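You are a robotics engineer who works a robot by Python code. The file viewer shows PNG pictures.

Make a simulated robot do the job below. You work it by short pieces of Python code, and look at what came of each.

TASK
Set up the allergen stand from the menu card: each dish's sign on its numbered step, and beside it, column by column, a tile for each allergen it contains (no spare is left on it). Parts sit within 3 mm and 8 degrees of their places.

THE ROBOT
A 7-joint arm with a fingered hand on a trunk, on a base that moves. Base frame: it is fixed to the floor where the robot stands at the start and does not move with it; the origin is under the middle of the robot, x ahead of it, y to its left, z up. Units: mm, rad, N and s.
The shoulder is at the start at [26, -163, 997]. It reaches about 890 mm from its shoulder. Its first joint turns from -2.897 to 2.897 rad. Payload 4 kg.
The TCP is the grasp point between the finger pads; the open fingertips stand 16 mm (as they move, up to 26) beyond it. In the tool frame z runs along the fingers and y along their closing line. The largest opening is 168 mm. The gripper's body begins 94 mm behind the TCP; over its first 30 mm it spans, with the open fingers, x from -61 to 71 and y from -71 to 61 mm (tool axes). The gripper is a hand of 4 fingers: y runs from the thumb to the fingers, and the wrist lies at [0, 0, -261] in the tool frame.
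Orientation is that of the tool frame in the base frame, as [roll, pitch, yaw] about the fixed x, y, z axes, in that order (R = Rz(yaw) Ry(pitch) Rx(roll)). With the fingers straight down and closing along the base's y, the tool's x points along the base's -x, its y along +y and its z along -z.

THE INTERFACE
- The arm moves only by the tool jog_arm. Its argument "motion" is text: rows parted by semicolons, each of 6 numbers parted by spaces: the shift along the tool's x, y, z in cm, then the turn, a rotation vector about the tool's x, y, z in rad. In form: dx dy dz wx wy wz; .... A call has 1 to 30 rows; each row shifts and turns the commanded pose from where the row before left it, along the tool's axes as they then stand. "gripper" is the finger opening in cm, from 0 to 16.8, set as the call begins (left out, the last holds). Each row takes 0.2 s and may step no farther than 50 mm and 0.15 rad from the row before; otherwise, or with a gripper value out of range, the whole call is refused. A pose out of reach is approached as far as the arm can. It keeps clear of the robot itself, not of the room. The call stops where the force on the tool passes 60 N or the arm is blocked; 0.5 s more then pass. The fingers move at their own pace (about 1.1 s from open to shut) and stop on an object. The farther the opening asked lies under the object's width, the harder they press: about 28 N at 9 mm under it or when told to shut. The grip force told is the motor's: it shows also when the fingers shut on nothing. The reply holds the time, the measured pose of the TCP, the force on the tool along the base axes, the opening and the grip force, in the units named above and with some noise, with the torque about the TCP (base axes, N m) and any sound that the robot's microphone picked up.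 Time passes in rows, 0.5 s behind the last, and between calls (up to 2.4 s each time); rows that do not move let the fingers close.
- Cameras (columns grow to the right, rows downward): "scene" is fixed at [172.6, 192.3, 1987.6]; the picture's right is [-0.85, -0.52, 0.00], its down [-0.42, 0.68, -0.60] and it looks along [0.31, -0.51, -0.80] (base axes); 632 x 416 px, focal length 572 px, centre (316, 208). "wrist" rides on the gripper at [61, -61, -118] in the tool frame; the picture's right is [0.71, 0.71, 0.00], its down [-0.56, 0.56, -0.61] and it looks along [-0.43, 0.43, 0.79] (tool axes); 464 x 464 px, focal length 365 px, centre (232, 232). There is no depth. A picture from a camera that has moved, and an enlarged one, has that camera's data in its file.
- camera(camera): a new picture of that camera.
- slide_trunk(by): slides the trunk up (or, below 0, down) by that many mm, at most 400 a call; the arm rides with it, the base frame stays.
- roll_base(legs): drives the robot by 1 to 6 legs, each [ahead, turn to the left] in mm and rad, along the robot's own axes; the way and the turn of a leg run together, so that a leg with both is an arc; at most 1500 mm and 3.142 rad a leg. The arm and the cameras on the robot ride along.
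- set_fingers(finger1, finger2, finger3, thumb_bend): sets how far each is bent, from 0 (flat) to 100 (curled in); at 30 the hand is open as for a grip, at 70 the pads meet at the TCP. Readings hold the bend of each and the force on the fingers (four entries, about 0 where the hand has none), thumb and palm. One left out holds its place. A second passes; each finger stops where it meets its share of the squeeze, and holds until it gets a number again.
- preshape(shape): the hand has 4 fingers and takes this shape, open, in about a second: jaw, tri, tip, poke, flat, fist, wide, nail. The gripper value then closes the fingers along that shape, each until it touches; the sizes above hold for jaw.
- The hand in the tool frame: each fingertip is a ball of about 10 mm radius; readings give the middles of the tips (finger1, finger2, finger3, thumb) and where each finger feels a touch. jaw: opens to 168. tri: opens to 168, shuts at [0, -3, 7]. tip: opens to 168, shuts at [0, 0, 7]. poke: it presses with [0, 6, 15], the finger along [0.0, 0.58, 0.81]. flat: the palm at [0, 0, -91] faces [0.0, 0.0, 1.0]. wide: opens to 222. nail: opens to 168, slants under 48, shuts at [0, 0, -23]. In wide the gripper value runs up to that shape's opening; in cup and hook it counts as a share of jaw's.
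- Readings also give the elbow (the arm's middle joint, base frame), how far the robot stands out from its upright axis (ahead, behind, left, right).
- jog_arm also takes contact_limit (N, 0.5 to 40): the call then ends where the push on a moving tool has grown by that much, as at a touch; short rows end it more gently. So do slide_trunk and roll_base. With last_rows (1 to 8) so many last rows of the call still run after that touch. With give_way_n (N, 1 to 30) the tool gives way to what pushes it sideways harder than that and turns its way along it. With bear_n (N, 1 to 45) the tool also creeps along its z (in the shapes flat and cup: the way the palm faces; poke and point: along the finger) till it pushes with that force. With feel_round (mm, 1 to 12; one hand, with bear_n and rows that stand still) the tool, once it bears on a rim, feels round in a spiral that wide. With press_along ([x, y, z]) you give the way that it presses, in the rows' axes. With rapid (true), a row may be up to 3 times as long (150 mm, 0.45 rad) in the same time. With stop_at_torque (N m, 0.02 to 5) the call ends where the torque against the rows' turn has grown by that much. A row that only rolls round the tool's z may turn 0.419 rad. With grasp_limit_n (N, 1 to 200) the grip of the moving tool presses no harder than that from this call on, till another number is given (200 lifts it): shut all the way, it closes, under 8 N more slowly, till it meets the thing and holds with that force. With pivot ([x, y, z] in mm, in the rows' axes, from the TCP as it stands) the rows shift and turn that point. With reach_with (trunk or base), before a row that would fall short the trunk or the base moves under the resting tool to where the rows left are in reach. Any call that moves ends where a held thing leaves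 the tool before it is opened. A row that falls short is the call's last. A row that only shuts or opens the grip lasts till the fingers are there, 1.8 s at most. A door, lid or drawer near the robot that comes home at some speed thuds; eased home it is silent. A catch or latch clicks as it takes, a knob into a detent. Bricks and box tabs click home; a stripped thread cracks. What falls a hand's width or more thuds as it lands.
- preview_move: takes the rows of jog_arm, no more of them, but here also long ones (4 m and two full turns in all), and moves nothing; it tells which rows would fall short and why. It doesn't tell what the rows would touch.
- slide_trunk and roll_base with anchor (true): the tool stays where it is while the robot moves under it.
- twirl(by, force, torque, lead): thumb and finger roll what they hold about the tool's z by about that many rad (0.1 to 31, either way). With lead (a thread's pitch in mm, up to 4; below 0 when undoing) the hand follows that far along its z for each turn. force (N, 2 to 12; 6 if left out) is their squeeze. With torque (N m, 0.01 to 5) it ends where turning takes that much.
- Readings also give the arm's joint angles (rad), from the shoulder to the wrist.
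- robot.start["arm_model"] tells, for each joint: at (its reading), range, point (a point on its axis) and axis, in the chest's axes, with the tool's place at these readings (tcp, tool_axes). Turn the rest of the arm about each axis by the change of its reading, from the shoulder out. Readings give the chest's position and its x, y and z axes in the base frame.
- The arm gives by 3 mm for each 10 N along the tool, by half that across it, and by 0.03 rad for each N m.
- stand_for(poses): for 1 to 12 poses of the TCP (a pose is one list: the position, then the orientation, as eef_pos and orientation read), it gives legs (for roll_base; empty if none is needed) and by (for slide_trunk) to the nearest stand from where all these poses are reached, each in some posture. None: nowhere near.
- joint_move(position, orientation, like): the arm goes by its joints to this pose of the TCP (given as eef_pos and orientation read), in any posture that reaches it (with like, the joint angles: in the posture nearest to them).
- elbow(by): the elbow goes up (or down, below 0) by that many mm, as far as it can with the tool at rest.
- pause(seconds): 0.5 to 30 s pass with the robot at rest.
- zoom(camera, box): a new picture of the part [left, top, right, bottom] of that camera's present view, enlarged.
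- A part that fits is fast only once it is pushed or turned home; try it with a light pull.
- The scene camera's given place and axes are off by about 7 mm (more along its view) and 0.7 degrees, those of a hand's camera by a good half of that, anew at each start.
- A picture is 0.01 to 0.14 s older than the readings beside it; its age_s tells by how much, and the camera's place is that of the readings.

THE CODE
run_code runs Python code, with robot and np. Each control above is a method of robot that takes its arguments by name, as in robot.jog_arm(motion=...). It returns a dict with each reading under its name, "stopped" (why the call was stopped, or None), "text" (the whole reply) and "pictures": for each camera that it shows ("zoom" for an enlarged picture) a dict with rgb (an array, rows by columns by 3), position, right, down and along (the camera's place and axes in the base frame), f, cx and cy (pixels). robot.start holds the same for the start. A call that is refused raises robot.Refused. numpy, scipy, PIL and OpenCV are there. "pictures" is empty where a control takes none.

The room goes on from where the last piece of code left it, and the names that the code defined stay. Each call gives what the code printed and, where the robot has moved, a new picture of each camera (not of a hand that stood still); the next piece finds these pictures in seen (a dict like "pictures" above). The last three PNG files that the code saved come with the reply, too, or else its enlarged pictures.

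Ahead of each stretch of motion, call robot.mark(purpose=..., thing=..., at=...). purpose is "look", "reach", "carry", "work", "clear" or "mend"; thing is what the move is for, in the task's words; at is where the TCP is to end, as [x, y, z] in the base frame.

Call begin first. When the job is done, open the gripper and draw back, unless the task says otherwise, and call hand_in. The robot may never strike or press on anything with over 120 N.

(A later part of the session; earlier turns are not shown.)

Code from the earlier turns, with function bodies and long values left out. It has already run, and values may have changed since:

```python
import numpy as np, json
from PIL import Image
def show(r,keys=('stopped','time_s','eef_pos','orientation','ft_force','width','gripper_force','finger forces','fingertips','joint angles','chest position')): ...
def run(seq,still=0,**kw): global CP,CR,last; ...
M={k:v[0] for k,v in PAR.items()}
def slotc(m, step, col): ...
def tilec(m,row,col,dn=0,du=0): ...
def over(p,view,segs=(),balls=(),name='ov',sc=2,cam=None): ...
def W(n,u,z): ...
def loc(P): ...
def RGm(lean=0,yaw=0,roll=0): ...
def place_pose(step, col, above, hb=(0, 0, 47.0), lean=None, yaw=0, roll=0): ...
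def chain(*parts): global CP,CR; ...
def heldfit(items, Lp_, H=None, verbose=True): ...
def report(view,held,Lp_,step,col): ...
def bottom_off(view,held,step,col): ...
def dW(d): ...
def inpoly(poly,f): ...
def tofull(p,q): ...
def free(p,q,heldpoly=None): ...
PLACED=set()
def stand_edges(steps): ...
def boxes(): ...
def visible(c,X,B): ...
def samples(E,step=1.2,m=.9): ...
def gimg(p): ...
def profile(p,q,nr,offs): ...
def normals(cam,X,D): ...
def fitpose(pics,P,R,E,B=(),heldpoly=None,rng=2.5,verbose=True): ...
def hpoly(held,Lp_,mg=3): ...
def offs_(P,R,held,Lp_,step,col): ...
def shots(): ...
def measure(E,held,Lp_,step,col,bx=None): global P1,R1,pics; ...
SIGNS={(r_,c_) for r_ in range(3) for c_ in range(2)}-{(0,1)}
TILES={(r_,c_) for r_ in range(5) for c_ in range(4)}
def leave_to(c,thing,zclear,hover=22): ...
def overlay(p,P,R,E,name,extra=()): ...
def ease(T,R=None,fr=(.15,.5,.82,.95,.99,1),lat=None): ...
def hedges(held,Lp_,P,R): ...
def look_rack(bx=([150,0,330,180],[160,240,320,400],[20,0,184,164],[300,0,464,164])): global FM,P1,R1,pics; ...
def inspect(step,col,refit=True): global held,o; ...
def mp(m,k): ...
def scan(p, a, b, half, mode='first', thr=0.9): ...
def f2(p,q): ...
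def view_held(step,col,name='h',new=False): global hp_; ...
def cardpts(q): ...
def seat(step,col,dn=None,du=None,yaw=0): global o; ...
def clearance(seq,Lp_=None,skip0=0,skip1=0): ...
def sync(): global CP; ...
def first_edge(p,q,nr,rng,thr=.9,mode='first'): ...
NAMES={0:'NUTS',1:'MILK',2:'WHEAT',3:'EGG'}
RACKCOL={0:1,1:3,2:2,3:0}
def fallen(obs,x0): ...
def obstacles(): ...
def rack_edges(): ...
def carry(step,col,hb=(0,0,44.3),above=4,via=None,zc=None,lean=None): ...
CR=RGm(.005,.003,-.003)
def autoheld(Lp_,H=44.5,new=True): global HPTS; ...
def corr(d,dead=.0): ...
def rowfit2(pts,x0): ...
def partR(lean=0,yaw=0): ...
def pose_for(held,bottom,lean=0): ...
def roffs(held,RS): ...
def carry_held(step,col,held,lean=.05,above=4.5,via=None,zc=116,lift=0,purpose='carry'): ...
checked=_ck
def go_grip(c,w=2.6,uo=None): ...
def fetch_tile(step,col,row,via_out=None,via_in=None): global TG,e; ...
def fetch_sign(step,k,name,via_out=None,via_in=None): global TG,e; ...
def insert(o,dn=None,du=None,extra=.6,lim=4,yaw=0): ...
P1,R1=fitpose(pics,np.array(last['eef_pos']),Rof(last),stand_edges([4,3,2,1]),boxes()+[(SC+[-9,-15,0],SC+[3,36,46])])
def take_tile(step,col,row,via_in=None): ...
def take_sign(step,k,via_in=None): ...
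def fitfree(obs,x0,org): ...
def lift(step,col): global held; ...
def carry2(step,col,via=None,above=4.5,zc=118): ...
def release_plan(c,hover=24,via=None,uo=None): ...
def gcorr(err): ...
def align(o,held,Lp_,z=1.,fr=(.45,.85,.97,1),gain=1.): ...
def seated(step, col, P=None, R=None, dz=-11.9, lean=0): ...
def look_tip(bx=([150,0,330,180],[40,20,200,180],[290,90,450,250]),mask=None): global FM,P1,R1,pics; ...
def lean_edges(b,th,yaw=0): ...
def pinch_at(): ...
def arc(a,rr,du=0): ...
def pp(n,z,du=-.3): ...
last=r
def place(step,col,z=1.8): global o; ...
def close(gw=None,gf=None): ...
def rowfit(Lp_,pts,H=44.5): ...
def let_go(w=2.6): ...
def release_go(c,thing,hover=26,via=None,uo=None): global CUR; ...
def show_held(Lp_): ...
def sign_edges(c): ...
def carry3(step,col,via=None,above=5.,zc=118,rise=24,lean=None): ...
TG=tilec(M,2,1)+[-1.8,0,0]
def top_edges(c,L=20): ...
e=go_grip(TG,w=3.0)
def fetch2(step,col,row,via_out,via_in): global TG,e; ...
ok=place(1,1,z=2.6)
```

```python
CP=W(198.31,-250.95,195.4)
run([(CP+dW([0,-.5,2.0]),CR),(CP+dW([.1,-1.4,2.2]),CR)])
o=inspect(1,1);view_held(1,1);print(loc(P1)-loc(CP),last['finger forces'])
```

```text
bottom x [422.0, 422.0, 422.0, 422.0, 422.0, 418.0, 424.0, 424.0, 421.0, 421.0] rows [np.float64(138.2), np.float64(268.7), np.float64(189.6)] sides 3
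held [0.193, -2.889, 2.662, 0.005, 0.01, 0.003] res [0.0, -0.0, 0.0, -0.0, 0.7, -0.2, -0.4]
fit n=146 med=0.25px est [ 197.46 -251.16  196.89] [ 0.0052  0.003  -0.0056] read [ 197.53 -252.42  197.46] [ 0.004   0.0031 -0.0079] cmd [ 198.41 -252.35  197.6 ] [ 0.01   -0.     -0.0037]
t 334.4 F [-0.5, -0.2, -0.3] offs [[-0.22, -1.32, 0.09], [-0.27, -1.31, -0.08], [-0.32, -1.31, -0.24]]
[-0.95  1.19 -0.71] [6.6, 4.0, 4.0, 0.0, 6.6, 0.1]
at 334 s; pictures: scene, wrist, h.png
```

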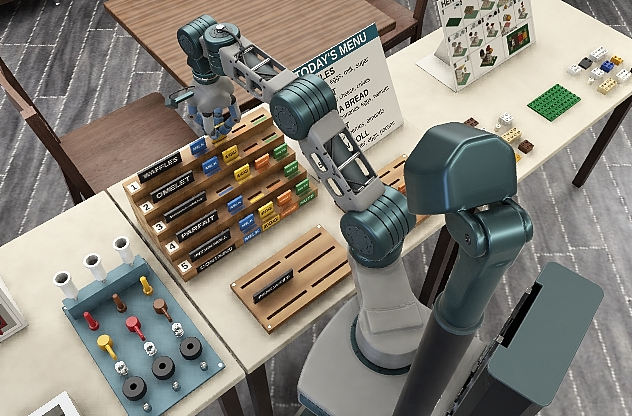

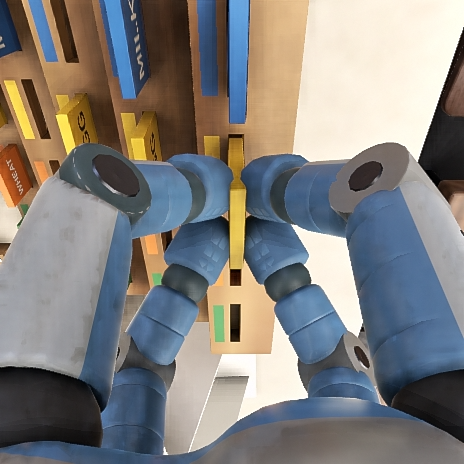

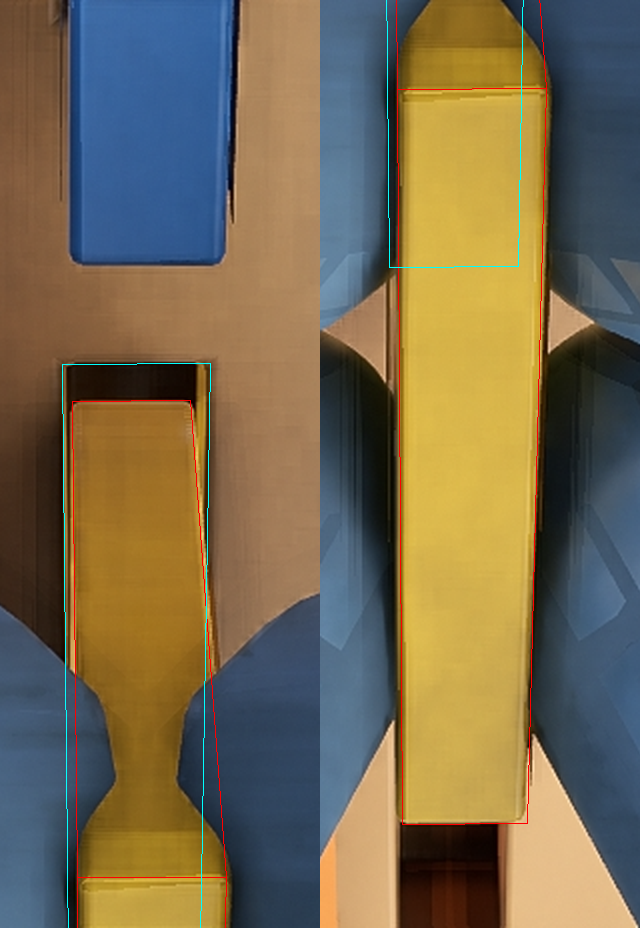

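```python
ok=seat(1,1,dn=.15,du=.5);print(ok,last['finger forces'])
if ok: print(let_go(2.7))
```

```text
{'time_s': 336.0, 'ft_force': [0.1, -0.4, -0.8], 'width': 14.6, 'finger forces': [6.1, 4.0, 3.9, 0.1, 6.3, 0.0]}
fit n=145 med=0.17px est [ 197.79 -251.13  184.84] [ 0.0045  0.0023 -0.0057] read [ 196.93 -251.57  185.36] [ 0.004   0.0031 -0.0079] cmd [ 198.56 -251.85  185.08] [ 0.01   -0.     -0.0037]
t 336.0 F [0.1, -0.4, -0.8] offs [[0.09, -1.32, -11.97], [0.04, -1.32, -12.12], [-0.02, -1.32, -12.27]]
est-cmd [-0.95  1.19 -0.71] [-0.77  0.72 -0.24]
True [6.1, 4.0, 3.9, 0.1, 6.3, 0.0]
let go 336.9 27.6 [0.0, 0.1, 0.0, 0.1, 0.0, 0.0] [22.5 22.8 23.1 22.7] [-0.2, -0.2, 0.2] None
True
at 337 s; pictures: scene, wrist, seat.png
```

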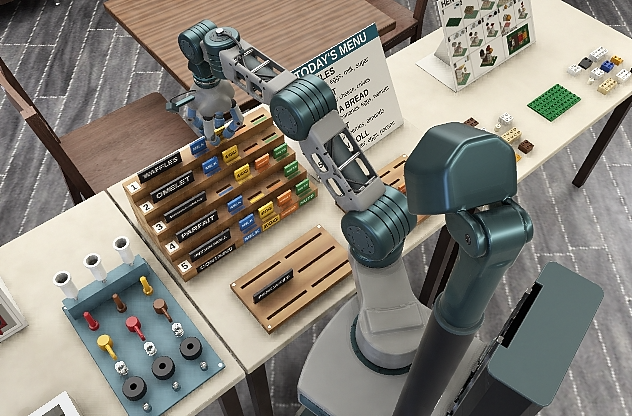

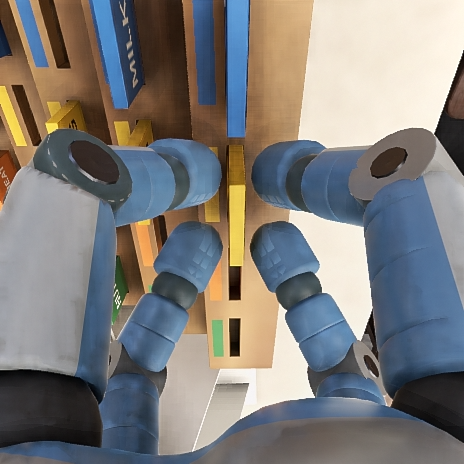

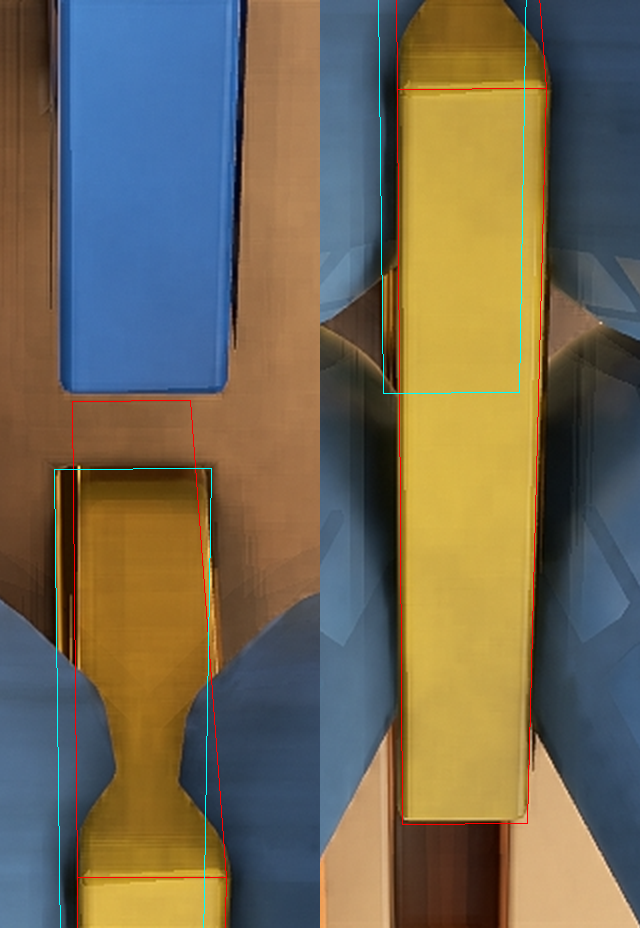

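```python
EPL=np.array([-.7,2.2,-.3])
fetch2(1,2,2,[W(20,-378,185)],[W(30,-375,195)])
```

```text
clear [('(1, 1)', np.float64(11.8)), ('rack(2, 2)', np.float64(16.5)), ('rack(1, 2)', np.float64(21.0))] card 50.1
{'time_s': 340.7, 'ft_force': [-0.9, 0.4, 0.3], 'width': 27.4, 'finger forces': [0.1, 0.0, 0.1, 0.1, 0.0, 0.0], 'chest position': [220.4, -289.4, 1079.1]}
fit n=219 med=0.22px est [-141.33 -576.91   79.84] [-0.0091 -0.0024 -0.0042] read [-141.21 -577.47   79.56] [-0.0103 -0.001  -0.0039] cmd [-139.83 -578.47   77.18] [0. 0. 0.]
fit n=183 med=0.29px est [-140.79 -577.92   50.39] [-0.0097 -0.0017 -0.0044] read [-141.88 -576.43   50.56] [-0.0103 -0.001  -0.0039] cmd [-139.56 -578.63   47.32] [0. 0. 0.]
err [-0.16 -0.45  0.11] est-cmd before [-1.5   1.56  2.66] after [-1.23  0.71  3.07] F [0.7, -0.2, -0.5] [0.1, 0.0, 0.0, 0.1, 0.0, 0.1]
grip 342.9 13.6 6.9 [4.9, 4.4, 4.1, 5.0] [[10.2, -4.0, 5.2], [-5.2, 9.5, 7.3], [-8.9, 4.9, 4.8], [5.2, -8.6, 6.5]] [[15.6, 0.3, 6.8], [-0.1, 14.8, 6.1], [-14.1, -0.2, 6.3], [-0.8, -13.8, 6.3]] [1.1, 0.2, 0.4]
lifted {'time_s': 344.3, 'width': 13.7, 'finger forces': [5.0, 4.3, 4.2, 0.0, 5.1, 0.1], 'ft_force': [0.3, -0.5, -0.7], 'touch': [[10.0, -5.1, 6.1], [-4.7, 9.6, 6.6], [-9.5, 5.0, 4.9], [4.3, -9.2, 6.8]]}
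bottom x [437.0, 437.0, 437.0, 437.0, 437.0] rows [np.float64(136.0), np.float64(266.5), np.float64(185.0)] sides 2
held [0.077, -1.13, 2.757, -0.013, -0.011, 0.006] res [-0.0, -0.0, -0.0, 0.0, 0.0, -0.0]
clear [('step1', np.float64(10.2)), ('(1, 1)', np.float64(16.7)), ('rack(1, 2)', np.float64(27.4))] card 33.9
18 {'time_s': 348.3, 'width': 13.6, 'finger forces': [5.8, 4.7, 4.5, 0.0, 6.0, 0.0], 'ft_force': [-0.9, 0.1, 0.2], 'chest position': [220.4, -289.2, 1079.1], 'joint angles': [0.81, -0.583, 0.714, 0.951, -0.049, 1.475, 0.85]}
bottom x [441.0, 440.0, 440.0, 440.0, 440.0, 440.0, 437.0, 440.0, 440.0] rows [np.float64(136.3), np.float64(267.0), np.float64(186.1)] sides 1
held [0.033, -1.474, 2.807, -0.006, -0.013, -0.0] res [-0.0, -0.0, -0.0, -0.0, 0.0]
fit n=95 med=0.25px est [ 195.84 -310.14  201.3 ] [ 0.0026  0.0039 -0.0056] read [ 196.8  -311.5   199.96] [ 0.0017  0.0054 -0.0049] cmd [ 197.41 -310.85  202.14] [ 0.01    0.     -0.0027]
t 348.3 F [-0.9, 0.1, 0.2] offs [[-1.05, -1.35, 4.44], [-1.17, -1.35, 4.48], [-1.28, -1.35, 4.53]]
at 348 s; pictures: scene, wrist, h.png
```

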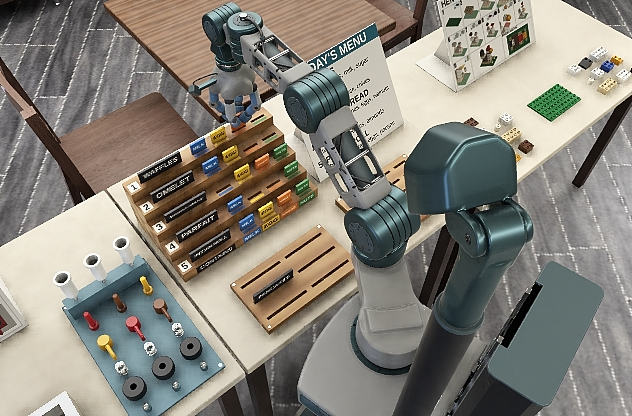

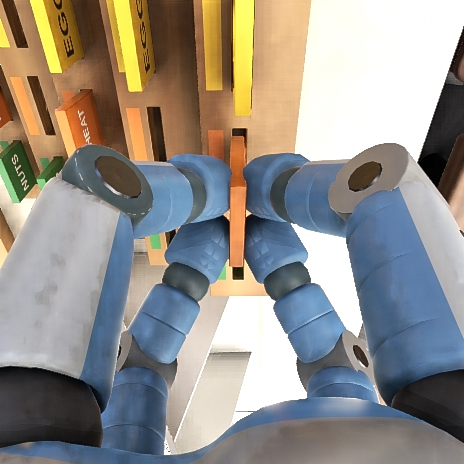

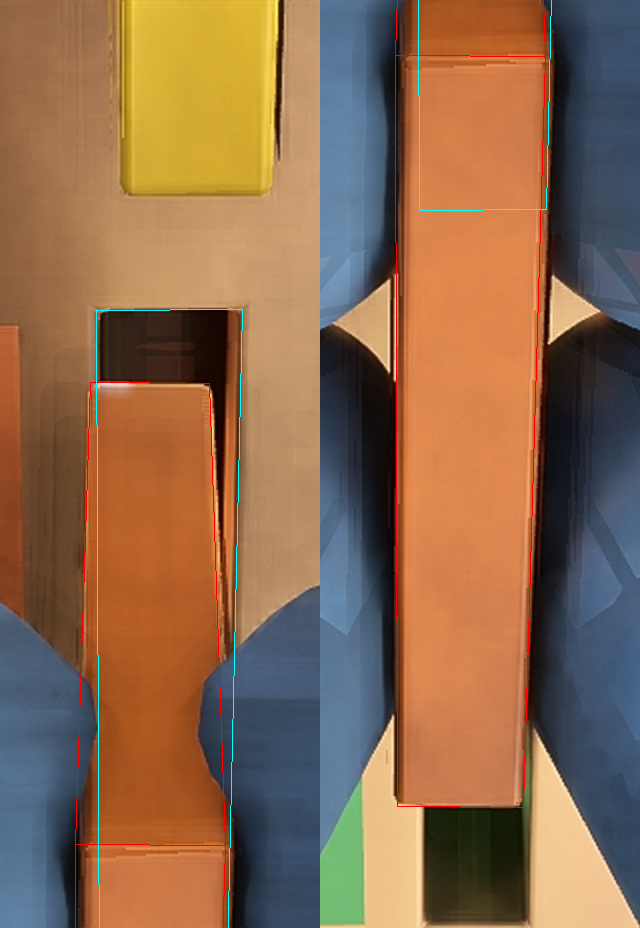

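```python
run(ease(CP+dW([.8,.4,-2.4]),fr=(.6,.95,1)));o=inspect(1,2);view_held(1,2,'h2');print(loc(P1)-loc(CP))
if abs(o[1,0])<.9 and abs(o[1,1]+.5)<.9:
    ok=seat(1,2,dn=-o[1,0]*.7,du=-(o[1,1]+.5)*.7);print(ok,last['finger forces'])
    if ok: print(let_go(2.7))
```

```text
bottom x [443.0, 443.0, 442.0, 442.0, 443.0, 443.0, 442.0, 442.0] rows [np.float64(136.6), np.float64(267.2), np.float64(185.9)] sides 2
held [0.14, -1.37, 2.979, -0.011, -0.016, 0.006] res [-0.0, -0.0, -0.0, 0.0, -0.0, 0.0]
fit n=93 med=0.26px est [ 195.84 -310.44  200.05] [ 0.0029  0.0045 -0.0054] read [ 195.97 -310.3   200.76] [ 0.0017  0.0054 -0.0049] cmd [ 198.21 -310.45  199.74] [ 0.01    0.     -0.0027]
t 349.4 F [-0.2, -0.4, 0.0] offs [[-0.93, -1.75, 3.27], [-0.92, -1.75, 3.41], [-0.92, -1.75, 3.54]]
[-2.37  0.01  0.31]
at 349 s; pictures: scene, wrist, h2.png
```

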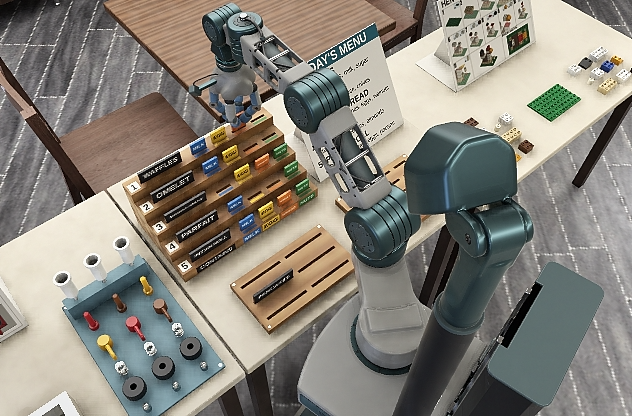

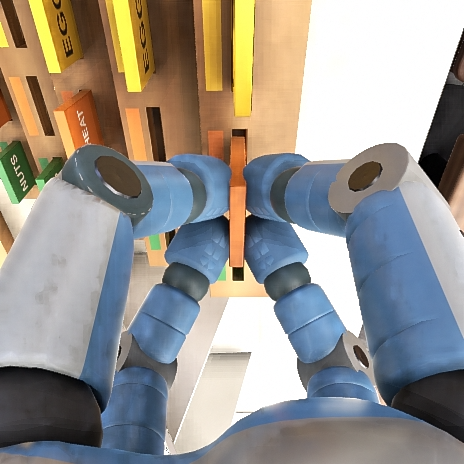

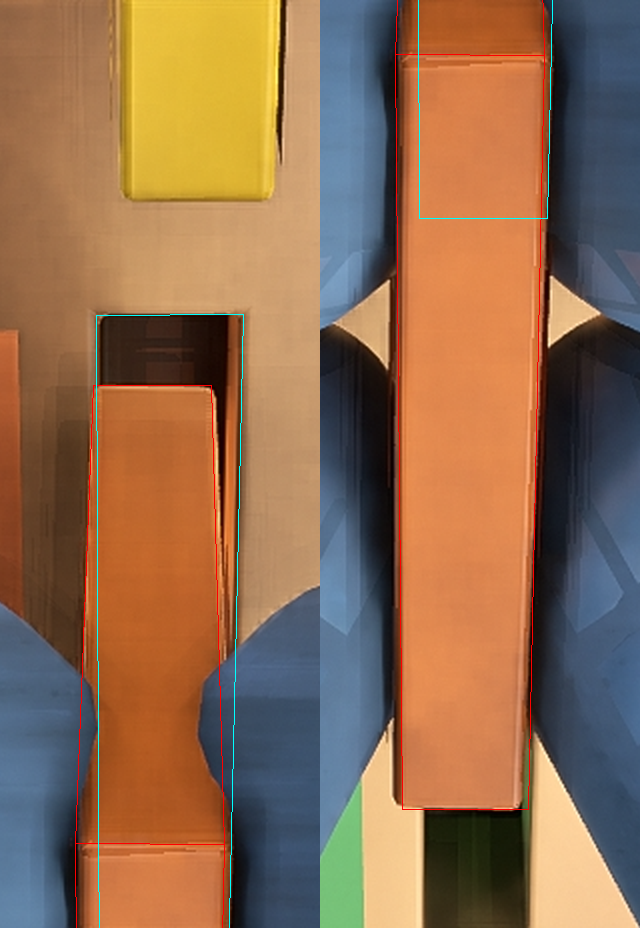

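```python
run(ease(CP+dW([.4,.7,-1.4]),fr=(.8,1)));o=inspect(1,2);view_held(1,2,'h2');print(loc(P1)-loc(CP))
if abs(o[1,0])<.9 and abs(o[1,1]+.5)<.9:
    ok=seat(1,2,dn=-o[1,0]*.7,du=-(o[1,1]+.5)*.7);print(ok,last['finger forces'])
    if ok: print(let_go(2.7))
```

```text
bottom x [441.0, 440.0, 440.0, 438.0, 438.0, 438.0, 438.0, 438.0] rows [np.float64(136.3), np.float64(267.1), np.float64(186.1)] sides 3
held [0.073, -1.39, 2.974, -0.007, -0.009, -0.002] res [-0.0, 0.0, -0.0, 0.0, -0.7, 0.3, 0.4]
fit n=89 med=0.25px est [ 197.34 -309.51  198.56] [ 0.0031  0.0046 -0.0051] read [ 196.85 -309.79  198.56] [ 0.0017  0.0054 -0.0049] cmd [ 198.61 -309.75  198.34] [ 0.01    0.     -0.0027]
t 350.4 F [-0.4, 0.0, 0.5] offs [[0.37, -0.66, 1.85], [0.24, -0.66, 1.91], [0.1, -0.66, 1.96]]
[-1.27  0.24  0.22]
{'time_s': 351.9, 'ft_force': [-1.2, -1.1, 0.3], 'width': 13.5, 'finger forces': [5.8, 5.2, 4.9, 0.1, 6.3, 0.1]}
fit n=92 med=0.29px est [ 197.7  -309.27  184.58] [ 0.0024  0.0018 -0.0051] read [ 198.34 -309.81  184.26] [ 0.0003  0.004  -0.0049] cmd [ 198.45 -309.64  183.83] [ 0.01    0.     -0.0027]
t 351.9 F [-1.2, -1.1, 0.3] offs [[0.7, -0.53, -12.18], [0.57, -0.53, -12.07], [0.44, -0.53, -11.96]]
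est-cmd [-1.27  0.24  0.22] [-0.75  0.37  0.75]
True [5.8, 5.2, 4.9, 0.1, 6.3, 0.1]
let go 353.1 29.3 [0.1, 0.1, 0.1, 0.1, 0.1, 0.1] [23.5 23.5 22.9 22.4] [0.1, -0.6, -0.9] None
True
at 353 s; pictures: scene, wrist, h2.png, seat.png
```

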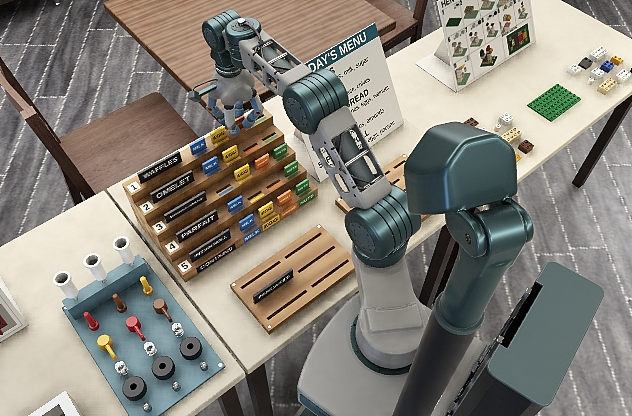

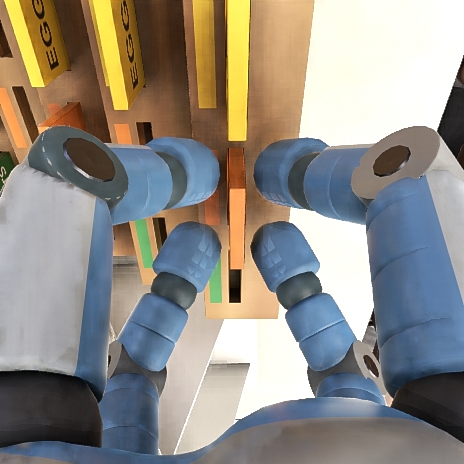

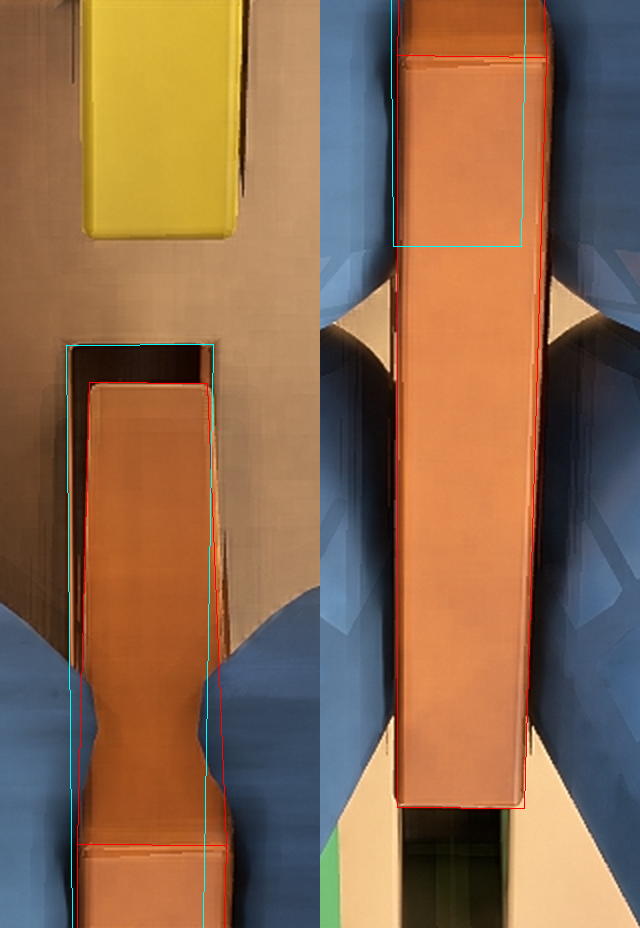

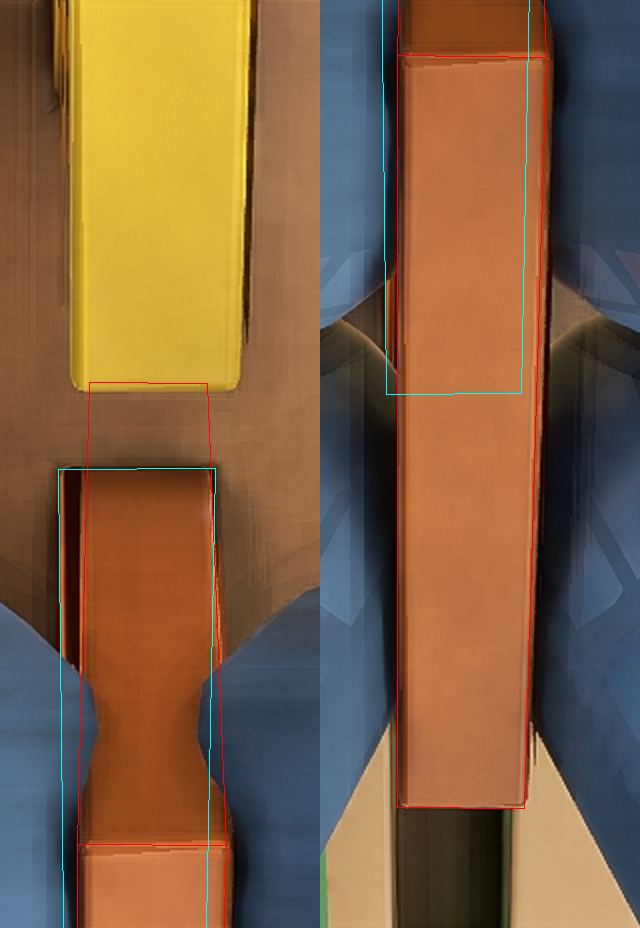

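```python
l=loc(CP);Pe=W(-200,-330,235)
seq=chain(([CP+[0,0,14]],None,dict(acc=7,v1=10)),([W(l[0]-4,l[1],l[2]+42),Pe],RGm(),dict(v0=12,rad=[22])))
checked(seq,None,26,0)
robot.mark(purpose='clear',thing='allergen stand',at=[float(v) for v in Pe])
r=run(seq,gripper=9);show(r,('time_s','ft_force','width','finger forces','eef_pos'))
p=robot.zoom(camera='scene',box=[110,100,340,290])['pictures']['zoom']
Image.fromarray(p['rgb']).resize((1264,832),Image.LANCZOS).save('s1.png')
p=robot.zoom(camera='scene',box=[270,15,420,190])['pictures']['zoom']
Image.fromarray(p['rgb']).resize((1264,832),Image.LANCZOS).save('s2.png')
print(sorted(PLACED),sorted(TILES),SIGNS)
```

```text
clear [('(1, 2)', np.float64(9.2)), ('(1, 1)', np.float64(18.6)), ('step1', np.float64(40.8))] card 62.2
{'time_s': 356.3, 'ft_force': [-0.7, 0.0, -0.7], 'width': 89.6, 'finger forces': [0.0, 0.0, 0.0, 0.1, 0.0, 0.0], 'eef_pos': [465.6, -464.0, 1038.5]}
[(1, -1), (1, 0), (1, 1), (1, 2), (2, -1), (2, 0), (2, 1), (3, -1), (3, 1), (3, 2), (3, 3), (4, -1), (4, 0), (4, 3), (5, -1), (5, 0), (5, 1), (5, 2), (5, 3)] [(0, 0), (0, 2), (0, 3), (1, 0), (1, 1), (1, 2)] {(1, 0)}
at 356 s; pictures: scene, wrist, s1.png, s2.png
```

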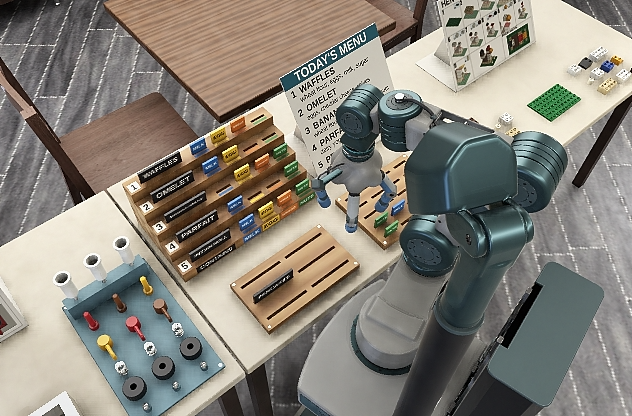

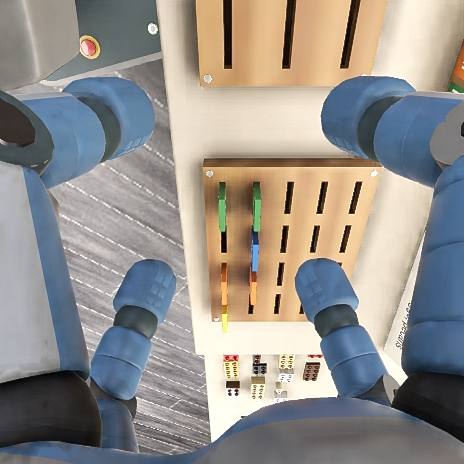

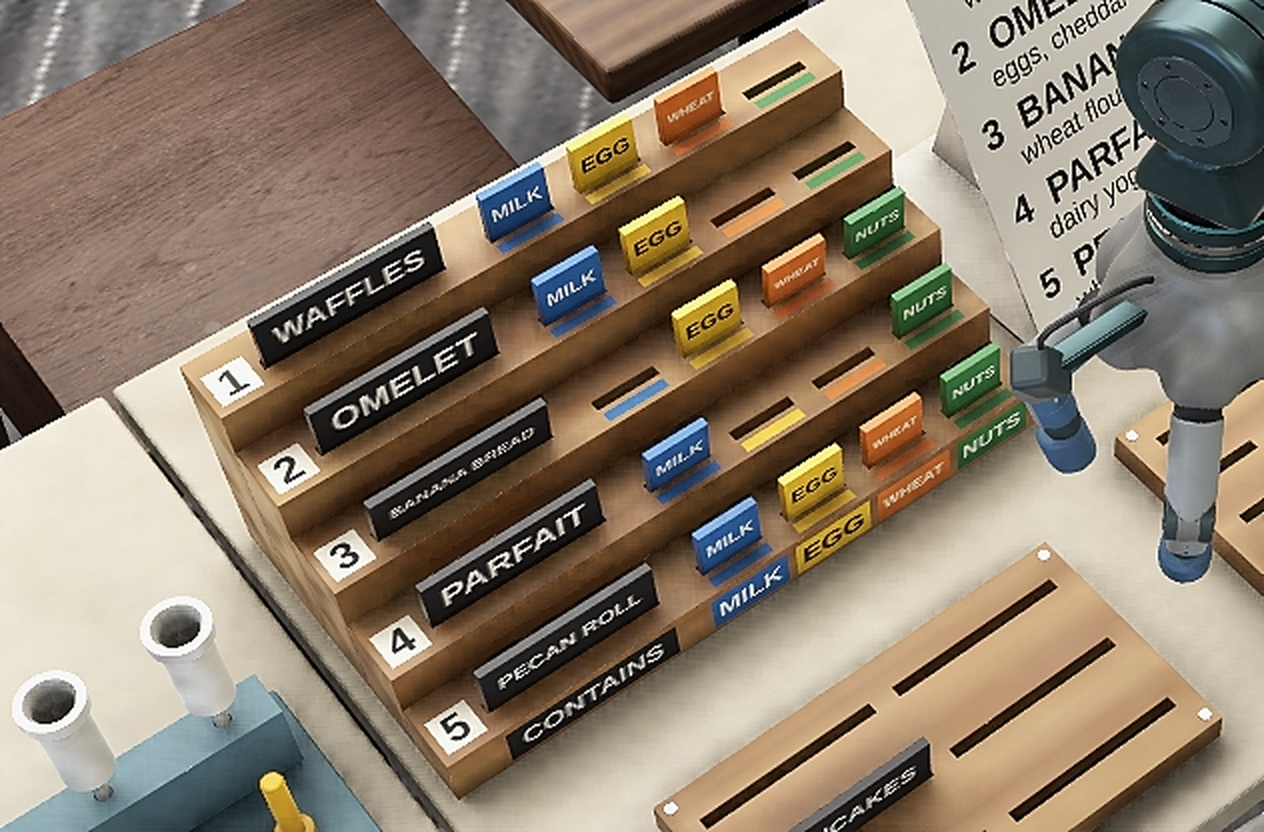

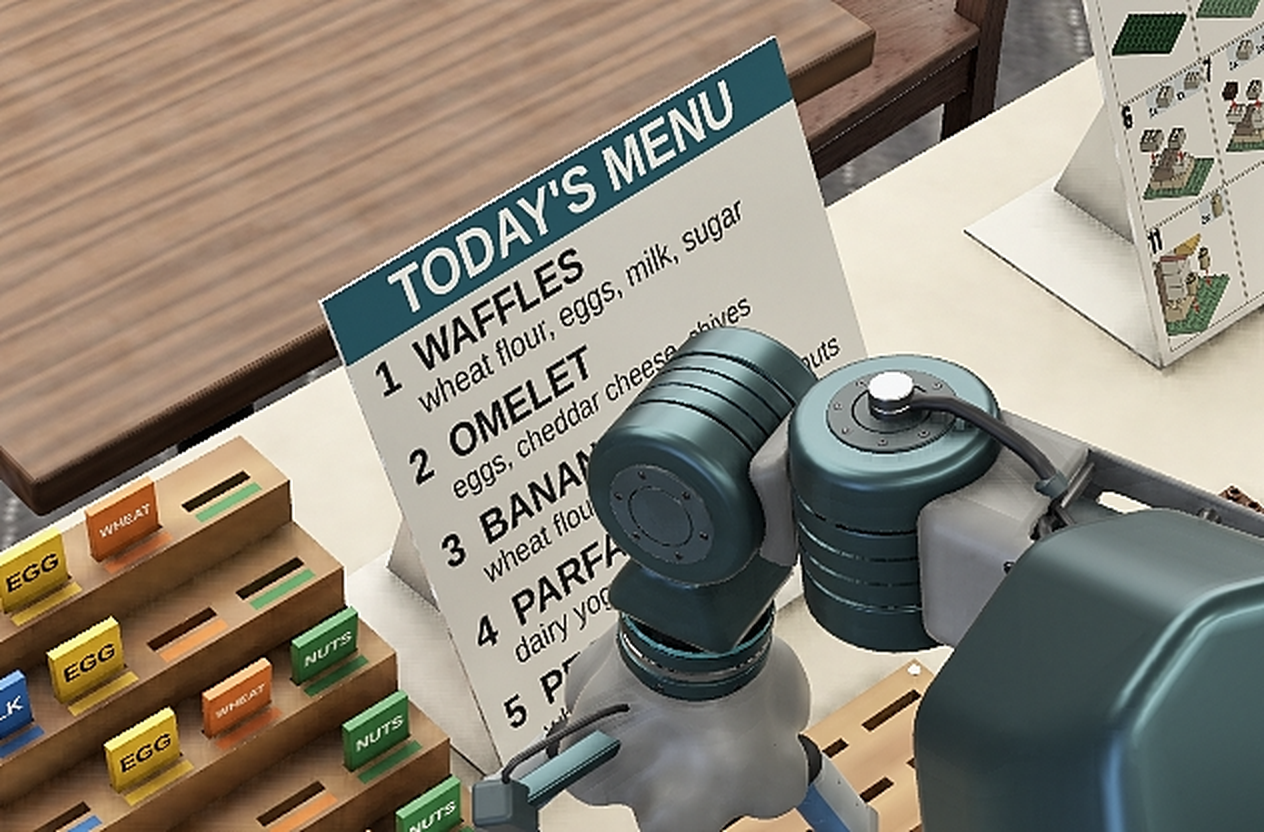

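```python
def nominal(step,col):
    c=slotc(M,step,col);L=55 if col<0 else 20;f=lambda a,b,z:W(c[0]+a*2.92,c[1]+b*L,c[2]+z)
    return [(f(-1,1,32.6),f(1,1,32.6)),(f(-1,-1,32.6),f(1,-1,32.6)),(f(-1,1,32.6),f(-1,-1,32.6)),(f(1,1,32.6),f(1,-1,32.6)),(f(-1,1,32.6),f(-1,1,0)),(f(-1,-1,32.6),f(-1,-1,0))]
E=[s for k in PLACED for s in nominal(*k)]
for nm,bx in (('v1',[125,135,265,275]),('v2',[180,105,320,245])):
    p=robot.zoom(camera='scene',box=bx)['pictures']['zoom']
    try: over(p,'scene',segs=E,name=nm,sc=3)
    except Exception as ex:
        print(ex);over(p,'s',segs=E,name=nm,sc=3)
a=robot.start['pictures']['scene']['rgb'];b=robot.camera(camera='scene')['pictures']['scene']['rgb']
Image.fromarray(np.concatenate([a,b],0)).resize((1264,1664),Image.LANCZOS).save('v3.png')
```

```text
at 356 s; pictures: v1.png, v2.png, v3.png
```

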